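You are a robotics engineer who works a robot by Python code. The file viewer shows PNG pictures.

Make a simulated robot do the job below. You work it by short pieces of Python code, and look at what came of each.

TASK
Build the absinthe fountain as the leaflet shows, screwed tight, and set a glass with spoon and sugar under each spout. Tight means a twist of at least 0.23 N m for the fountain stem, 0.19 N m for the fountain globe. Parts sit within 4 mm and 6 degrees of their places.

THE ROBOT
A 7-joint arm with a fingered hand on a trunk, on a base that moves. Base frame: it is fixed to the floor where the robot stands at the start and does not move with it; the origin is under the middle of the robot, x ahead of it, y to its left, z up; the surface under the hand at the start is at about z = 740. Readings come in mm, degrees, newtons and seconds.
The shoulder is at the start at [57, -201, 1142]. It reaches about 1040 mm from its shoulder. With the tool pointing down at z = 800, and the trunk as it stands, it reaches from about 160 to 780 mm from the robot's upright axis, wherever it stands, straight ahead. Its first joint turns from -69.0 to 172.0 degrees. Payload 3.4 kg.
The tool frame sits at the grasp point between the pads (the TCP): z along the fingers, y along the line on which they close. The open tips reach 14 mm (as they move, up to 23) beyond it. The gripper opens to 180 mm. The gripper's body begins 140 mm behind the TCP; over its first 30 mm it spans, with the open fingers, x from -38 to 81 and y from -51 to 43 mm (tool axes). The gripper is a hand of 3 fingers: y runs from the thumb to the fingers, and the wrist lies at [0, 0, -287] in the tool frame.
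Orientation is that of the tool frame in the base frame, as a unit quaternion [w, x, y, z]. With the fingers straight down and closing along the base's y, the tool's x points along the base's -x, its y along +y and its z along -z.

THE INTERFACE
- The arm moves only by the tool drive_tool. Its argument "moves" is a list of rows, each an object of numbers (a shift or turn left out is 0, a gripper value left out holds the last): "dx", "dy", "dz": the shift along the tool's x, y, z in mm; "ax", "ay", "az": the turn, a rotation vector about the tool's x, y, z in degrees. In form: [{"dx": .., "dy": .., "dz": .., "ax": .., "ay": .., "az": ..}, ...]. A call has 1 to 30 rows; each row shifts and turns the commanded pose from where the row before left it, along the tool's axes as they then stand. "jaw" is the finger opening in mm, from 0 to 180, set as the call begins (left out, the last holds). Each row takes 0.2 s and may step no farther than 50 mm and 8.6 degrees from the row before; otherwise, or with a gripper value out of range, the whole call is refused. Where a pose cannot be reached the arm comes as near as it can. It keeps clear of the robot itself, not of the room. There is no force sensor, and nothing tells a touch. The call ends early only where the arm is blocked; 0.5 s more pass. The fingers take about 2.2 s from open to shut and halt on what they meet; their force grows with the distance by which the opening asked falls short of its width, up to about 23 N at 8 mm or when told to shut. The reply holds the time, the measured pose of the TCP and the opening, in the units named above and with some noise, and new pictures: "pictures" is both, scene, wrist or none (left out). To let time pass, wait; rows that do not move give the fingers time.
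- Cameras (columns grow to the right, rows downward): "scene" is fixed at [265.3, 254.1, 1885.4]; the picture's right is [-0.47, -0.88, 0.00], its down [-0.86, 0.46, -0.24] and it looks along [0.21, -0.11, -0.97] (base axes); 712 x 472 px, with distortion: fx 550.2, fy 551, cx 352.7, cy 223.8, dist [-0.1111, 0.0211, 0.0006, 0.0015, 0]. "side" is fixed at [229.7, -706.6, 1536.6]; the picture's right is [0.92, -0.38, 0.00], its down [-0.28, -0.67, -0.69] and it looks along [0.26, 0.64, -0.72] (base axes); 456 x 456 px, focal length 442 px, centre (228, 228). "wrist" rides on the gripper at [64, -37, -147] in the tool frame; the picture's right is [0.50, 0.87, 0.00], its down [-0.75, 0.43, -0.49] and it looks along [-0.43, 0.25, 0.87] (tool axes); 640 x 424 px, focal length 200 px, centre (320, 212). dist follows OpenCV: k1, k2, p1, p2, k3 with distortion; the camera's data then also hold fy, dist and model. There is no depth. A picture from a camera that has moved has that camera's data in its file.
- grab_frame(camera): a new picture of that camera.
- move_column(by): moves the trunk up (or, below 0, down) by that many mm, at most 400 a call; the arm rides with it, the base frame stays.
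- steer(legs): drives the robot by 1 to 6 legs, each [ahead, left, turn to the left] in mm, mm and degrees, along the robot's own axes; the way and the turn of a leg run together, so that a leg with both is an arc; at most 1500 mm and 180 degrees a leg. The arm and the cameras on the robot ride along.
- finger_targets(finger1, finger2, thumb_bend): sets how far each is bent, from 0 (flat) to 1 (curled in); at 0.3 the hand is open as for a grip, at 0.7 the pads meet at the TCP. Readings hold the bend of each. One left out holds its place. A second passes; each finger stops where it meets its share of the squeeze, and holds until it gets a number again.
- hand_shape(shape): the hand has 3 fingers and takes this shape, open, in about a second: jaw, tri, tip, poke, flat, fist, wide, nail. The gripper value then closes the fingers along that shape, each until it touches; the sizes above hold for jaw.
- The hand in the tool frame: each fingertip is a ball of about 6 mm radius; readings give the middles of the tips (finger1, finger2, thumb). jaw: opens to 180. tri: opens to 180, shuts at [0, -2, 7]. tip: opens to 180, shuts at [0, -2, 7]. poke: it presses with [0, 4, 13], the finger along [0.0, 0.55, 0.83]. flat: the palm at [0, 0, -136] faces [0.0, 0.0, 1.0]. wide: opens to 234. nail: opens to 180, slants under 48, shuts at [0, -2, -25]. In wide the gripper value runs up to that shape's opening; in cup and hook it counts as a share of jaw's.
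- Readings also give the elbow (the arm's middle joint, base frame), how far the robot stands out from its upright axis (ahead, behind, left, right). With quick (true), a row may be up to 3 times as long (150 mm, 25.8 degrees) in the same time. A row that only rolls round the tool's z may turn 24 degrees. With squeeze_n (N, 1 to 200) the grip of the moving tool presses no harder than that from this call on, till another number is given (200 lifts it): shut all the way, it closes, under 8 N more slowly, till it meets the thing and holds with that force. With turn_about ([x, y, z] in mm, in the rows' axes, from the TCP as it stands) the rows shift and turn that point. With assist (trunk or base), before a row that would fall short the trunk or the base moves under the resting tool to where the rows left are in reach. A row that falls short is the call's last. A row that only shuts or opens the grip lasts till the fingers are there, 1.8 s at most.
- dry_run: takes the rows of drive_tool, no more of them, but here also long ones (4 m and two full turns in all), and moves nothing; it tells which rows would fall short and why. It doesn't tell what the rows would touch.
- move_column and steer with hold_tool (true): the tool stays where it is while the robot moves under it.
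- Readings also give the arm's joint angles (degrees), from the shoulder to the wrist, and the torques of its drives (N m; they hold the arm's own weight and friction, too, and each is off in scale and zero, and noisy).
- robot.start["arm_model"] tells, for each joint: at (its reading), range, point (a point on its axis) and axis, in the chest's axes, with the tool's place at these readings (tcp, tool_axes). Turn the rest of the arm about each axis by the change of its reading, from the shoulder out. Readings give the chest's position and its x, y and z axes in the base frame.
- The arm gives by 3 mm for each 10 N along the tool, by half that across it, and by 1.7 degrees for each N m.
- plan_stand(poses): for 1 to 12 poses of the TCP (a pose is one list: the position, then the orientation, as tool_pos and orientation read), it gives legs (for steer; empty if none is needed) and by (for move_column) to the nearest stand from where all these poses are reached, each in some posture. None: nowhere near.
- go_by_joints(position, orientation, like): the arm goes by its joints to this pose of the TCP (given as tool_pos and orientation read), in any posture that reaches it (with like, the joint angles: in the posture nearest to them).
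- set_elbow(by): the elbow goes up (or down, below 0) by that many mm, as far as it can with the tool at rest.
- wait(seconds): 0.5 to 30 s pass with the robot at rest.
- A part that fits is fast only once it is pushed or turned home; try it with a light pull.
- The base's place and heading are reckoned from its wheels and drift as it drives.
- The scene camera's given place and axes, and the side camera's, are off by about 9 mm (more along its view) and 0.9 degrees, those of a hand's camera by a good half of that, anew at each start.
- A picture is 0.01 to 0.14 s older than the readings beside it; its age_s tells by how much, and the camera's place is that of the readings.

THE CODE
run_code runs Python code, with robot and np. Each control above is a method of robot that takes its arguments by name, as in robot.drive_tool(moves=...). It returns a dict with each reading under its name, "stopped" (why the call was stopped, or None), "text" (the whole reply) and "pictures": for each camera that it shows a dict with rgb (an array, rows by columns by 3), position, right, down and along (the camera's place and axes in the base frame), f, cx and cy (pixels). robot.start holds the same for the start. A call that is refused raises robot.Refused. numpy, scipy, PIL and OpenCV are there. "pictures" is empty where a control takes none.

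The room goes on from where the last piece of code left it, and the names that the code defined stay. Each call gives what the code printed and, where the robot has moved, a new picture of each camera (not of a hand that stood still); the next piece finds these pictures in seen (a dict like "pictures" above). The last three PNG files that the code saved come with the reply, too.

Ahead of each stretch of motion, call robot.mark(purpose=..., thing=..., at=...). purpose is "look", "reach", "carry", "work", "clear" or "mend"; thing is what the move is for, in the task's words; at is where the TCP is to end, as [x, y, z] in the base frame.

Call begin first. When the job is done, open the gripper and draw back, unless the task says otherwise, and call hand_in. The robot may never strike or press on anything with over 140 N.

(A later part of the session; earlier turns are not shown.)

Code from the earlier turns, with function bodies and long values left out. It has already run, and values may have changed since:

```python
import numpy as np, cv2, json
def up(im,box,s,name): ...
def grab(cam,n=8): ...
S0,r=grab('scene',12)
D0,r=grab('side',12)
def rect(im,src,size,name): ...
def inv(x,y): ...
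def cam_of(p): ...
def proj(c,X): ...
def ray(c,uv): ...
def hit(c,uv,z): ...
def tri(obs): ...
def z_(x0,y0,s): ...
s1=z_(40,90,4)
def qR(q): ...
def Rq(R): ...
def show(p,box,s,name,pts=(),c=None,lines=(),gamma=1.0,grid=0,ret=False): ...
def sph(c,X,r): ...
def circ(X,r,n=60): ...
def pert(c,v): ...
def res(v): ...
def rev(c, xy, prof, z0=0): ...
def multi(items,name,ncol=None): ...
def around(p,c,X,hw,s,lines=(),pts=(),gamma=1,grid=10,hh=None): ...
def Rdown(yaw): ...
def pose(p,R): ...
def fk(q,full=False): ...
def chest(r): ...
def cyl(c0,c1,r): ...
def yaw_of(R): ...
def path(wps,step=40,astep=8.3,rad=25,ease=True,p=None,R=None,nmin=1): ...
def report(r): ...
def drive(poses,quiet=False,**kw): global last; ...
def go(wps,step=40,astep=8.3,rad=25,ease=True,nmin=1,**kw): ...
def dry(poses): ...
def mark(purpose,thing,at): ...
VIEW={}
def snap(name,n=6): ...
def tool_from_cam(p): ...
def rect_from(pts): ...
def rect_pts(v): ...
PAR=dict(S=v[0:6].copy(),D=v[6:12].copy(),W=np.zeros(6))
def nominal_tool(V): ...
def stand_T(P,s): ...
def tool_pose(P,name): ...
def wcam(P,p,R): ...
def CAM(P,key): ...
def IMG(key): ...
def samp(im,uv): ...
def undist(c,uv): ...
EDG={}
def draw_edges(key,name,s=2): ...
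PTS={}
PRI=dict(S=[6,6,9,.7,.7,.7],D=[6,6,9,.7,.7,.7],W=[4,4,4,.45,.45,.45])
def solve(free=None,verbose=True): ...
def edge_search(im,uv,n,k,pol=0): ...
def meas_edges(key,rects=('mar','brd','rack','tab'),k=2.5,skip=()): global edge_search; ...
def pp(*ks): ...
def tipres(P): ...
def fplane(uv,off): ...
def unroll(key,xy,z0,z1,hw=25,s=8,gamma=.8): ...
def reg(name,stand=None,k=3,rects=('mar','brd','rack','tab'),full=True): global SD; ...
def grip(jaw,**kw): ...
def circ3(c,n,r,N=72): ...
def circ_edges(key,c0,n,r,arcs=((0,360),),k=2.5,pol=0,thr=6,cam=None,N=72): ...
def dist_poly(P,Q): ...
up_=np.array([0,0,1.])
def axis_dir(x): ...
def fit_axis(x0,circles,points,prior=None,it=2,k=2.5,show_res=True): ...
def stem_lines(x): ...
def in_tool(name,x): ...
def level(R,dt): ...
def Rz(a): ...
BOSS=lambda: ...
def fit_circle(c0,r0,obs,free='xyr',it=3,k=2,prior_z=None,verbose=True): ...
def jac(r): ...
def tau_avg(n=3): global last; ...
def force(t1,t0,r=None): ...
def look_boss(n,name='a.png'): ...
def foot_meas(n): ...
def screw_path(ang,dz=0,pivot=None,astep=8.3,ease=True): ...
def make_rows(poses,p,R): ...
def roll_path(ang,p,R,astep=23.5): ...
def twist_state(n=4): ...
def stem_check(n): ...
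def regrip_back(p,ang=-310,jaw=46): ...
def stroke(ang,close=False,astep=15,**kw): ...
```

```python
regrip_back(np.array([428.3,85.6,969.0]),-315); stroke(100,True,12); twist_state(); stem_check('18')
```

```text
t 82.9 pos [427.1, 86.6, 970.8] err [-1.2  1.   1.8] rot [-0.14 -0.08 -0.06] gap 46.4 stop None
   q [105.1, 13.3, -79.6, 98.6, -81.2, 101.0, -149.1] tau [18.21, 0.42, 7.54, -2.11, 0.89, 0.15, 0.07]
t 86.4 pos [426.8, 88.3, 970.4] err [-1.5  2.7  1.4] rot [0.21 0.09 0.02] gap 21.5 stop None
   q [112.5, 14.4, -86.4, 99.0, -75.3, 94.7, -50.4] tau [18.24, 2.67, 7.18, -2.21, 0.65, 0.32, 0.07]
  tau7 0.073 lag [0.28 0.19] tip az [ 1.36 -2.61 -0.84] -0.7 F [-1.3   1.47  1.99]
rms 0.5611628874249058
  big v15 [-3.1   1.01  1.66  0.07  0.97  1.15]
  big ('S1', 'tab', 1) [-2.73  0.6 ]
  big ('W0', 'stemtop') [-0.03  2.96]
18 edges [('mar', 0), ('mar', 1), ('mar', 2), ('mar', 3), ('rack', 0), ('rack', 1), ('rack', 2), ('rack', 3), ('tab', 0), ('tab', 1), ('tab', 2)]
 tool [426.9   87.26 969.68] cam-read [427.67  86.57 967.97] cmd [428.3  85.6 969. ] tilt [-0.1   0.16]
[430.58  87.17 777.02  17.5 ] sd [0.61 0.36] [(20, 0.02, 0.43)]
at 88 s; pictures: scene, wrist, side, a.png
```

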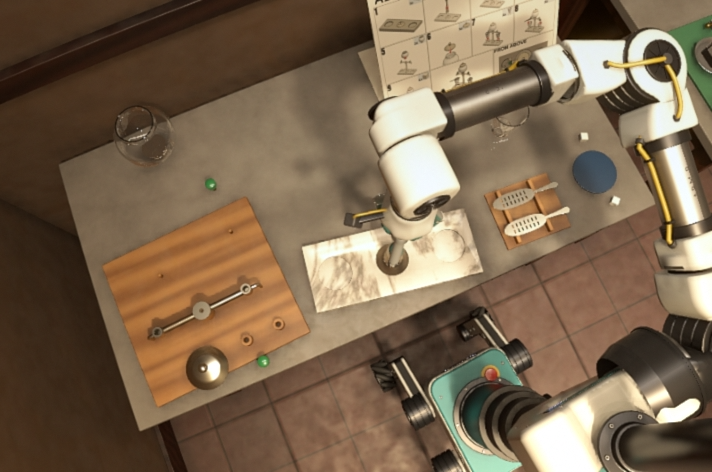

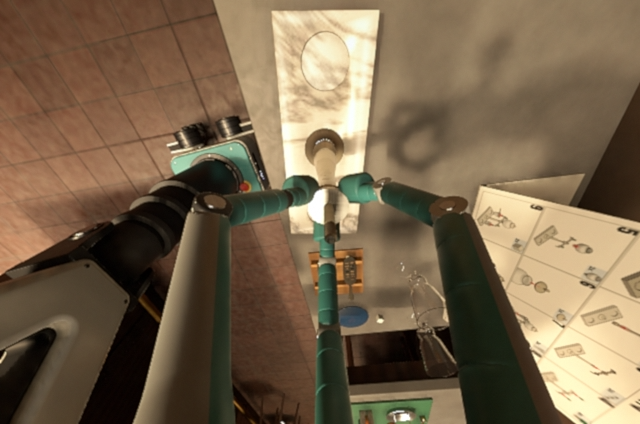

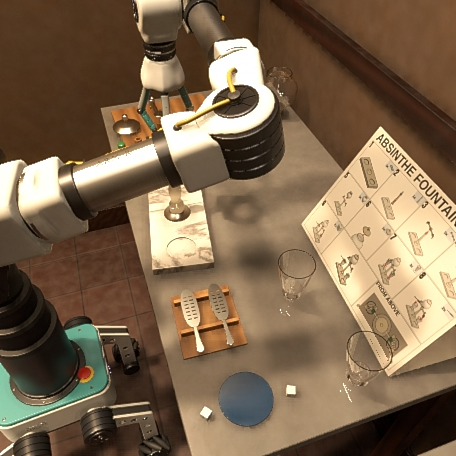

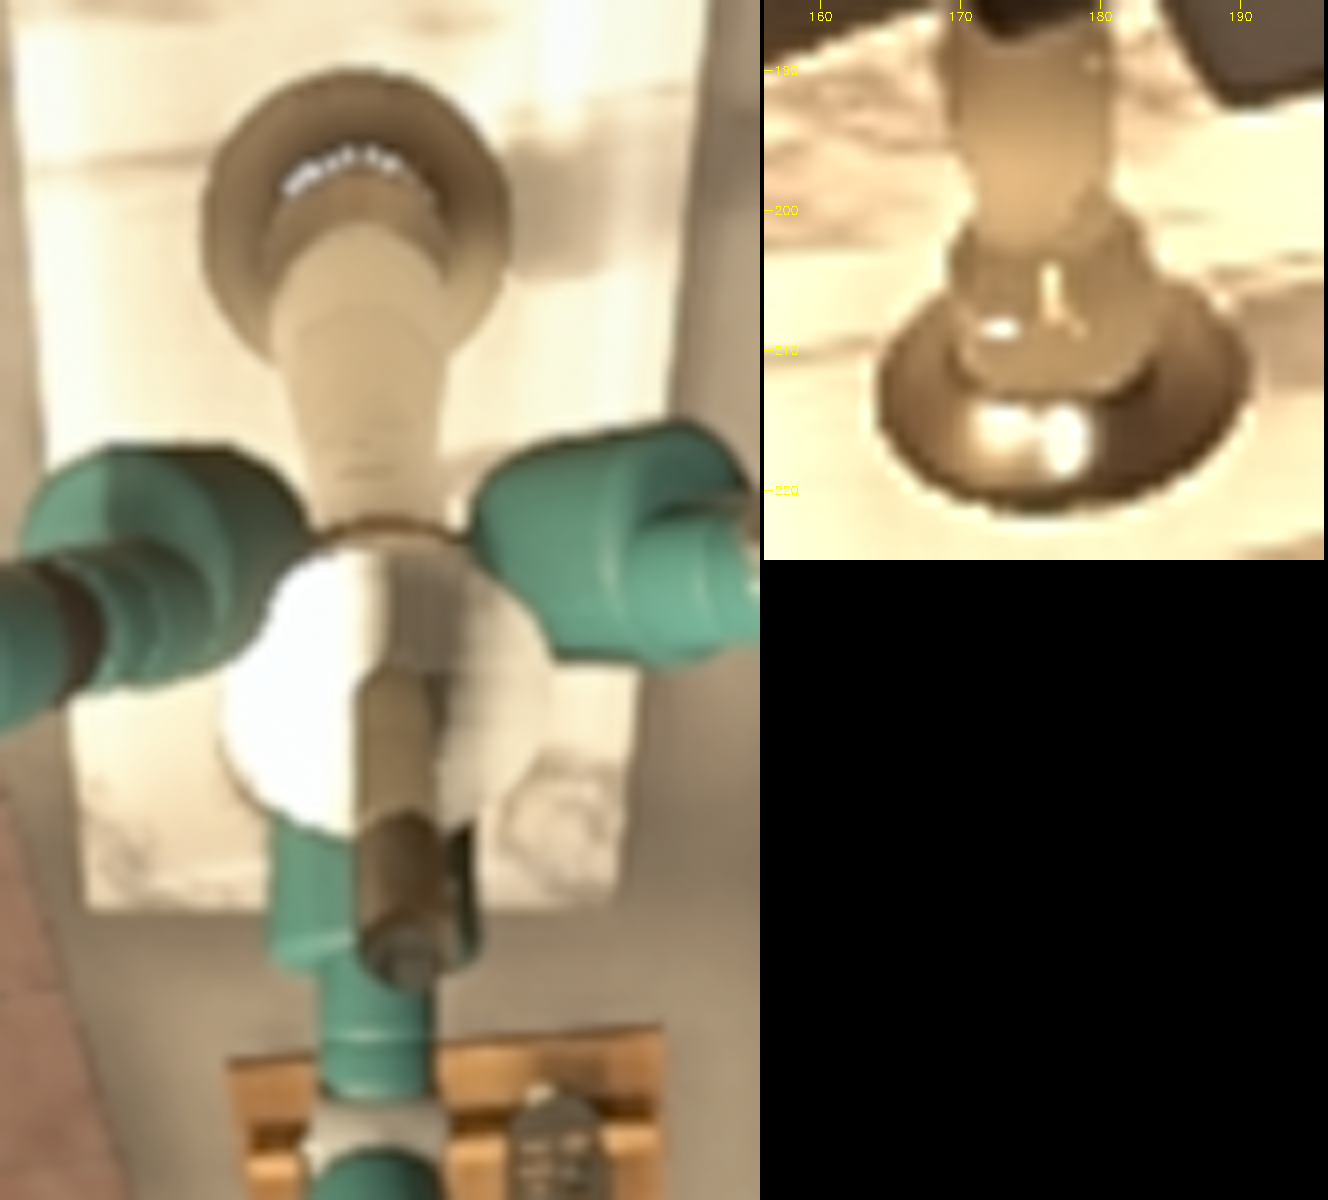

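```python
stroke(105,False,12); twist_state(); stem_check('19')
```

```text
t 90.6 pos [427.2, 88.8, 970.3] err [-1.1  3.2  1.3] rot [ 0.16  0.04 -0.06] gap 21.2 stop None
   q [117.4, 14.7, -94.4, 99.2, -71.1, 87.7, 52.4] tau [16.74, 3.01, 7.13, -2.18, 2.02, 0.62, 0.13]
  tau7 0.205 lag [-0.06  0.06] tip az [-3.93 -5.89 -0.84] -3.6 F [ 2.7   1.2  -0.28]
rms 0.5697348620103677
  big v15 [-3.1   1.01  1.66  0.07  0.97  1.15]
  big ('S1', 'tab', 1) [-2.73  0.6 ]
  big ('W0', 'stemtop') [-0.03  2.96]
19 edges [('mar', 0), ('mar', 1), ('mar', 2), ('mar', 3), ('brd', 1), ('brd', 2), ('brd', 3), ('rack', 0), ('rack', 1), ('rack', 2), ('rack', 3), ('tab', 0), ('tab', 3)]
 tool [427.45  88.13 969.18] cam-read [426.99  85.94 968.6 ] cmd [428.3  85.6 969. ] tilt [-0.18  0.04]
[431.43  87.17 776.93  17.5 ] sd [0.62 0.39] [(19, -0.0, 0.43)]
at 92 s; pictures: scene, wrist, side, a.png
```

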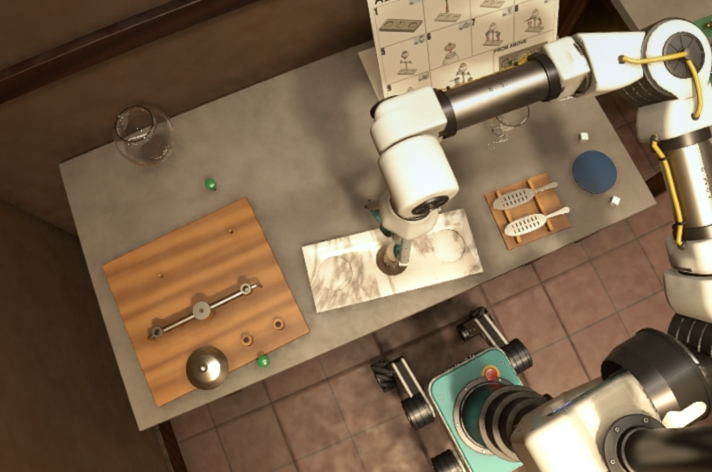

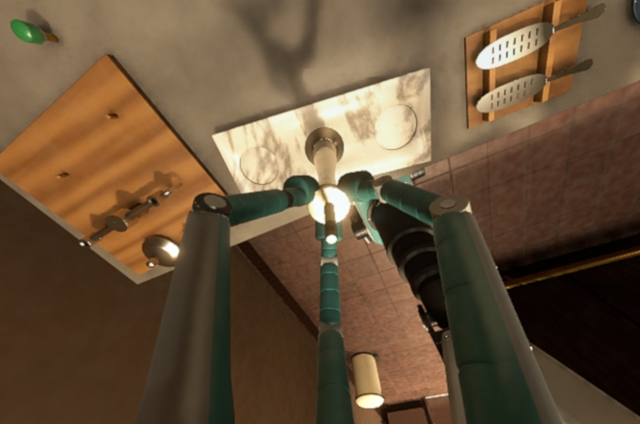

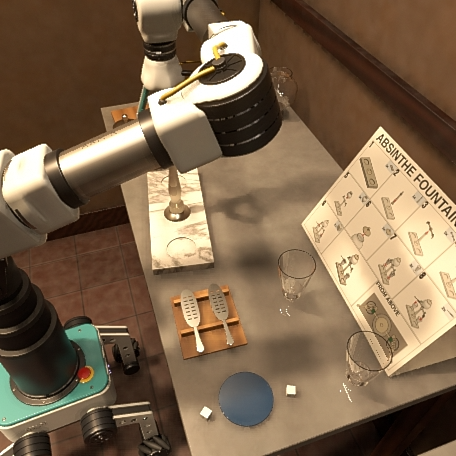

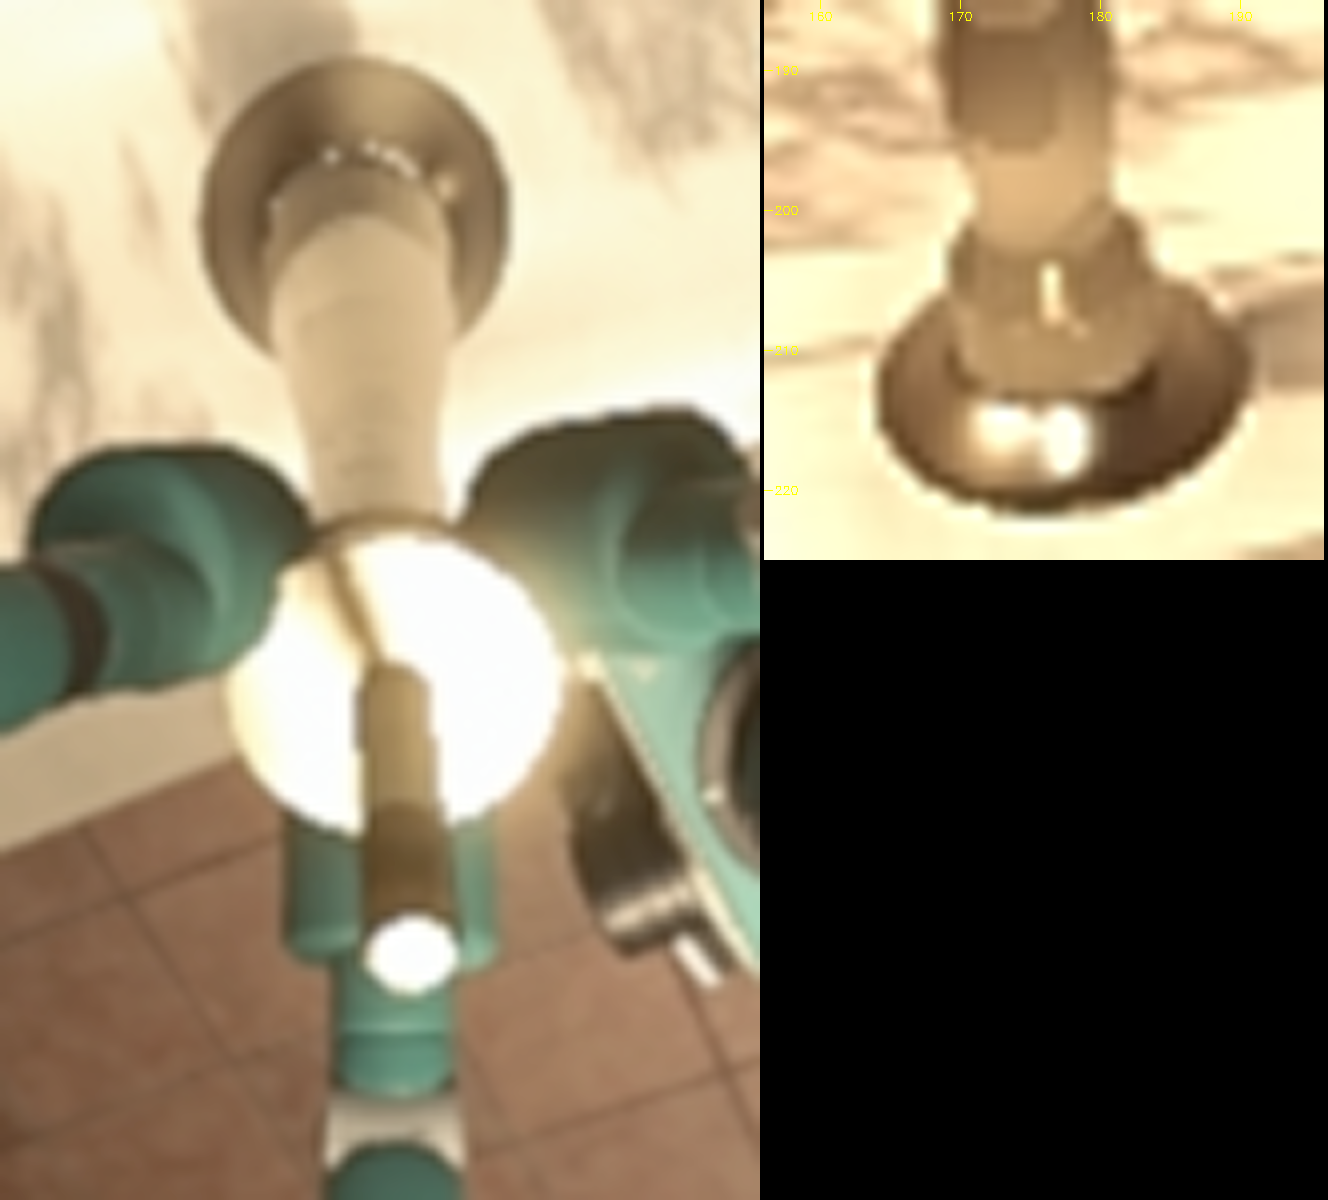

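```python
stroke(25,False,6); twist_state(6); stem_check('20')
```

```text
t 93.8 pos [427.6, 87.8, 970.1] err [-0.7  2.2  1.1] rot [-0.16 -0.01  0.82] gap 21.3 stop None
   q [119.2, 14.5, -96.6, 99.2, -69.6, 86.1, 76.0] tau [17.19, 2.24, 8.05, -2.72, 1.54, 0.42, 0.55]
  tau7 0.512 lag [0.82 0.86] tip az [ 2.23  4.64 -2.64] 1.4 F [ 1.63  0.88 -0.43]
rms 0.5764043330705105
  big v15 [-3.1   1.01  1.66  0.07  0.97  1.15]
  big ('S1', 'tab', 1) [-2.73  0.6 ]
  big ('W0', 'stemtop') [-0.03  2.96]
20 edges [('mar', 0), ('mar', 1), ('mar', 2), ('mar', 3), ('brd', 0), ('brd', 1), ('brd', 2), ('brd', 3), ('rack', 0), ('rack', 3), ('tab', 0), ('tab', 3)]
 tool [428.13  88.43 969.48] cam-read [428.25  86.19 969.82] cmd [428.3  85.6 969. ] tilt [-0.12 -0.03]
[431.96  87.17 776.95  17.5 ] sd [0.51 0.39] [(20, -0.02, 0.45)]
at 96 s; pictures: scene, wrist, side, a.png
```

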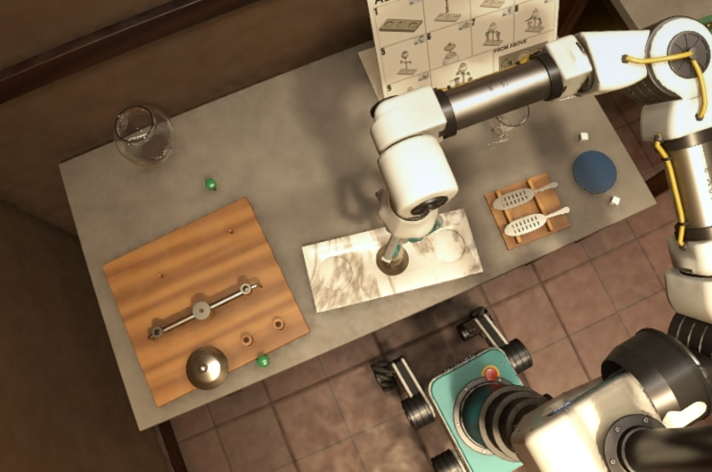

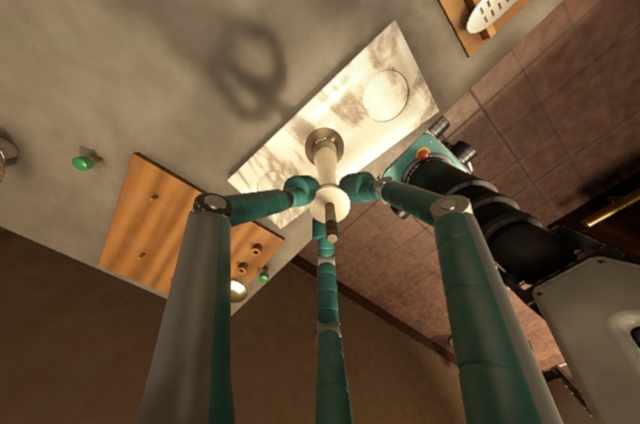

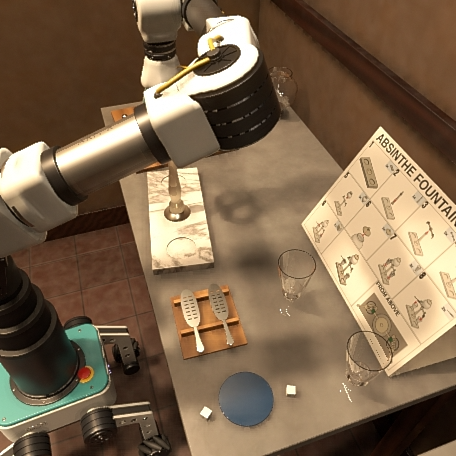

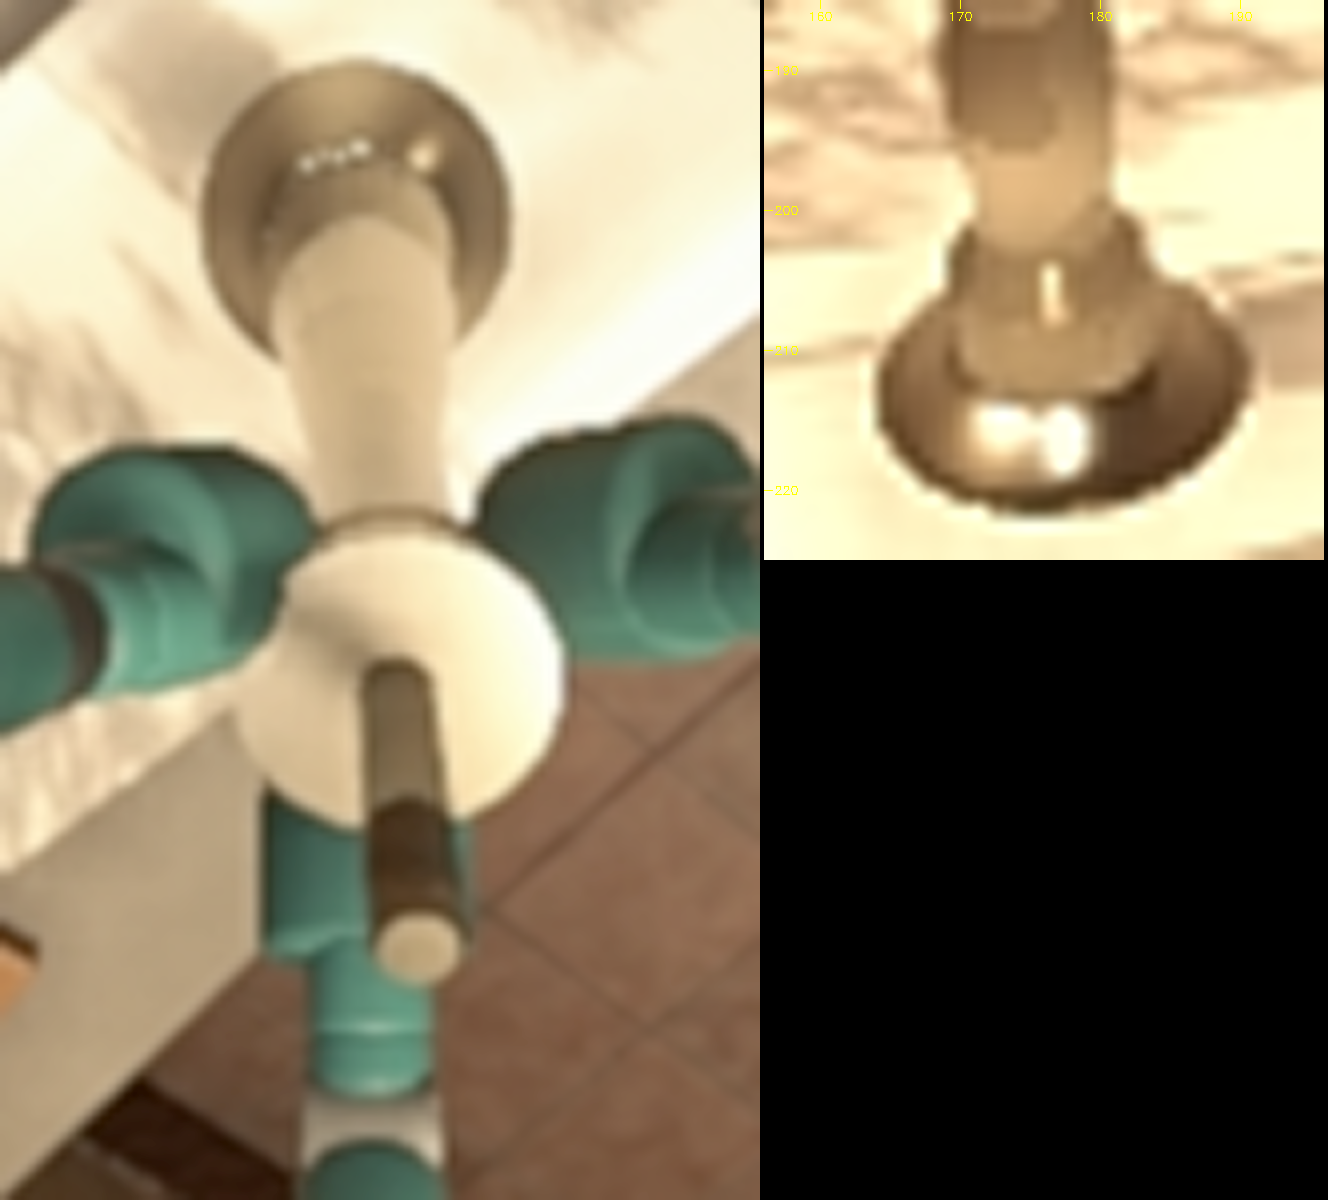

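```python
for k in [k for k in EDG if k[0] in('W3','W5','W6','W7','W13','W14','W15','W17','W20')]: del EDG[k]
for n in('3','5','6','7','13','14','15','17','20'): PRI.pop('v'+n,None)
for n in PRI:
    if n[0]=='v': PRI[n]=[.8,.8,.6,.1,.1,.1]
def solve_used():
    keys={k for k,_,_ in EDG}|{k for o in PTS.values() for k in o}
    return solve([n for n in PAR if not(n[0]=='v' and 'W'+n[1:] not in keys)])
SD=solve_used(); pp('S','D','W','mar','brd','tab','hub','tapF','tapN','lidknob')
H=PAR['hub']
multi([around(VIEW['4']['W'],CAM(PAR,'W4'),H-[0,30,10],100,7,gamma=.8,hh=45)],'a.png')
multi([around(VIEW['10']['W'],CAM(PAR,'W10'),H-[0,30,10],100,7,gamma=.8,hh=45)],'b.png')
multi([around(VIEW['12']['W'],CAM(PAR,'W12'),H-[0,0,10],50,8,gamma=.8),around(VIEW['19']['W'],CAM(PAR,'W19'),H-[0,0,10],55,6,gamma=.8)],'c.png')
```

```text
rms 0.5140372645579814
  big ('S1', 'tab', 1) [-2.93  0.54]
  big ('W0', 'stemtop') [-0.02  2.97]
S [  7.22  -0.48 -11.57   0.54  -0.42  -0.72] +- [1.84 1.38 2.53 0.09 0.07 0.12]
D [-0.09  2.5   1.69  0.48  0.45 -0.01] +- [2.1  2.15 2.32 0.07 0.1  0.11]
W [-3.88 -4.27  2.73  0.32 -0.1  -0.14] +- [0.36 0.33 1.06 0.04 0.07 0.11]
mar [427.63  86.48 -13.56 139.12 349.28 761.93] +- [0.28 0.27 0.13 0.5  0.95 1.16]
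brd [535.82 469.73  -0.66 319.45 339.98 753.05] +- [0.91 1.05 0.13 0.92 1.03 1.18]
tab [ 619.7    77.59   -4.02  618.05 1199.33  739.59] +- [0.54 0.56 0.12 1.66 3.05 1.21]
hub [501.04 470.23 811.94] +- [1.14 1.34 1.92]
tapF [746.15 354.2  773.09] +- [1.24 1.28 1.67]
tapN [362.83 408.87 773.98] +- [1.02 1.21 1.93]
lidknob [401.52 515.97 800.04] +- [1.12 1.42 1.46]
at 96 s; pictures: a.png, b.png, c.png
```

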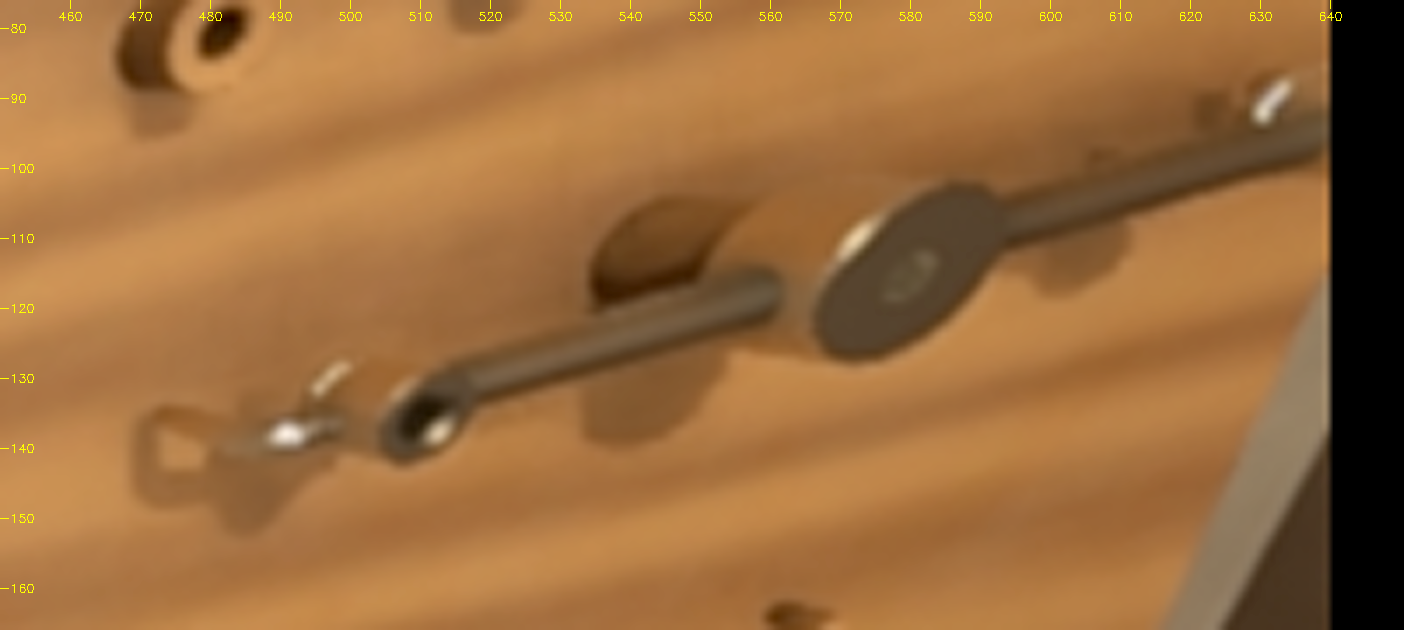

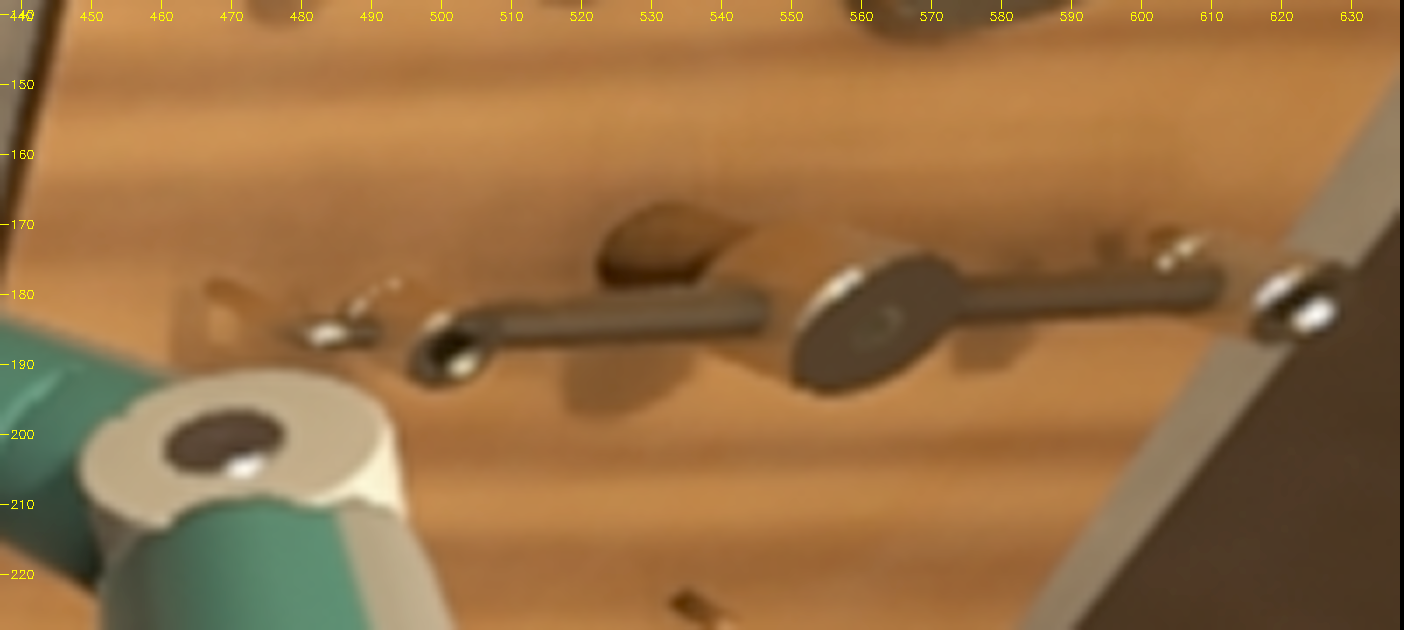

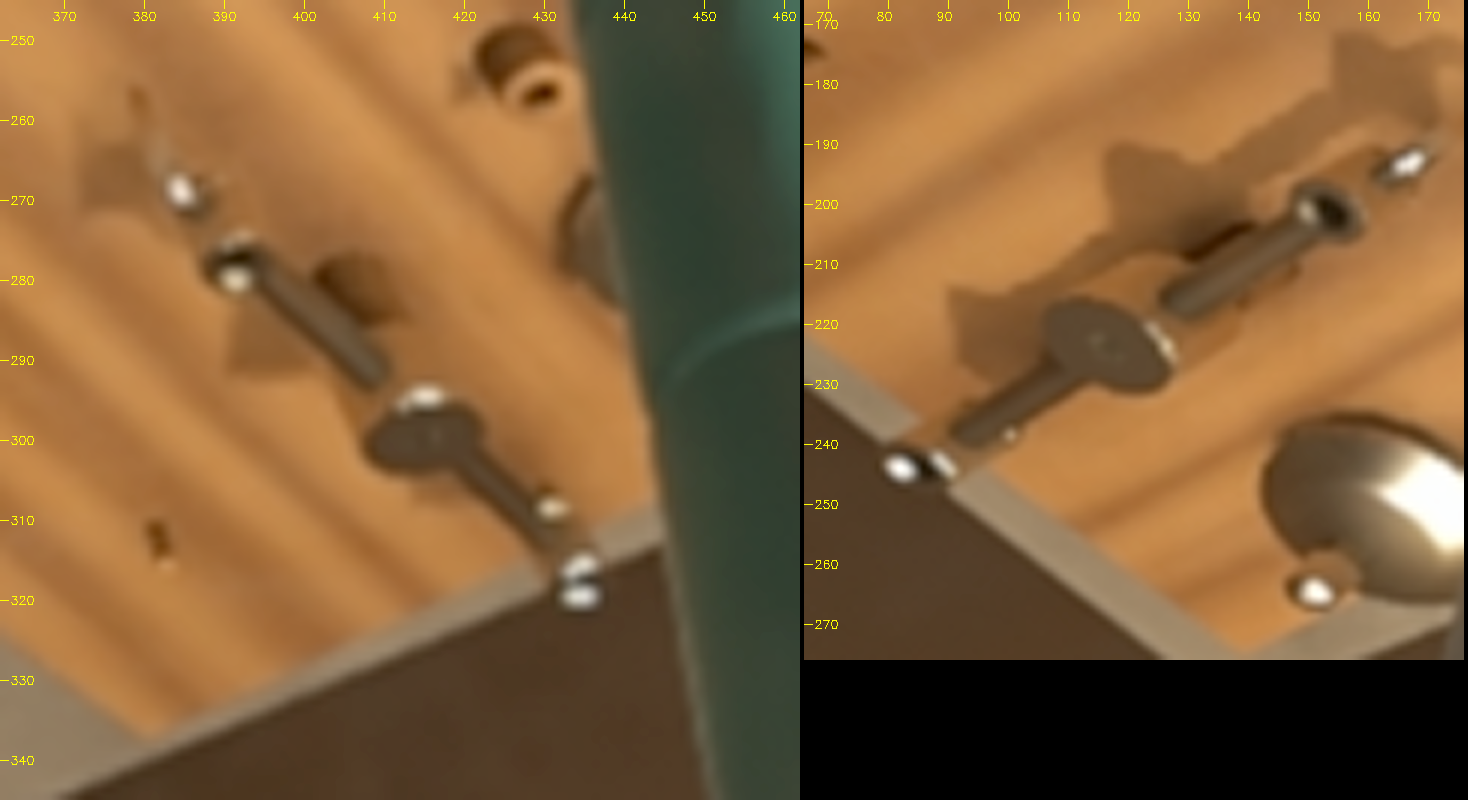

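```python
PTS['hub'].update(W4=np.array([579.9,115.0]),W10=np.array([562.0,184.3]),W12=np.array([414.7,299.6]),W19=np.array([116.5,223.4]))
PTS['sockR']=dict(S0=s1(822,795),W4=np.array([510.8,135.7]),W10=np.array([501.6,187.7]),W19=np.array([152.8,201.3])); PAR['sockR']=np.array([500,375,815.])
PTS['sockL']=dict(S0=s1(468,968),W10=np.array([622.8,181.5])); PAR['sockL']=np.array([502,566,815.])
SD=solve_used(); pp('mar','hub','sockR','sockL')
H=PAR['hub']; u=PAR['sockL']-PAR['sockR']; print(np.linalg.norm(u),np.degrees(np.arctan2(-u[0],u[1]))); u/=np.linalg.norm(u)
def arm_lines(H,u,n=up_,hh=23,ra=17.5):
    L=[circ3(H,n,ra),circ3(H-n*hh,n,ra),circ3(H,n,4.3)]
    for s in(1,-1):
        L+=[circ3(H+s*u*95+n*3,n,9.5),circ3(H+s*u*95+n*3,n,5),circ3(H+s*u*95-n*20,n,9.5)]
        L+=[np.array([H+s*u*a-n*b for a,b in((17,11),(113,11),(119,14),(121,20),(121,40))])]
    return L
L=arm_lines(H,u)
multi([around(VIEW['4']['W'],CAM(PAR,'W4'),H-[0,30,10],100,7,L,gamma=.8,hh=45)],'a.png')
multi([around(VIEW['12']['W'],CAM(PAR,'W12'),H-[0,0,10],50,8,L,gamma=.8),around(D0,CAM(PAR,'D0'),H-[0,0,10],25,12,L,gamma=.8,hh=35)],'b.png')
multi([around(S0,CAM(PAR,'S0'),H-[0,0,10],70,10,L,gamma=.8,hh=40)],'c.png')
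```

```text
rms 0.5160411013796383
  big ('S1', 'tab', 1) [-2.88  0.59]
  big ('W0', 'stemtop') [-0.01  2.96]
mar [427.64  86.49 -13.56 139.11 349.27 761.93] +- [0.28 0.27 0.13 0.5  0.94 1.16]
hub [501.18 470.92 811.31] +- [0.97 1.34 1.36]
sockR [500.45 375.62 811.16] +- [0.81 1.05 1.42]
sockL [502.8  565.9  811.42] +- [1.2  1.54 1.36]
190.3008612075526 -0.7084217061644217
at 96 s; pictures: a.png, b.png, c.png
```

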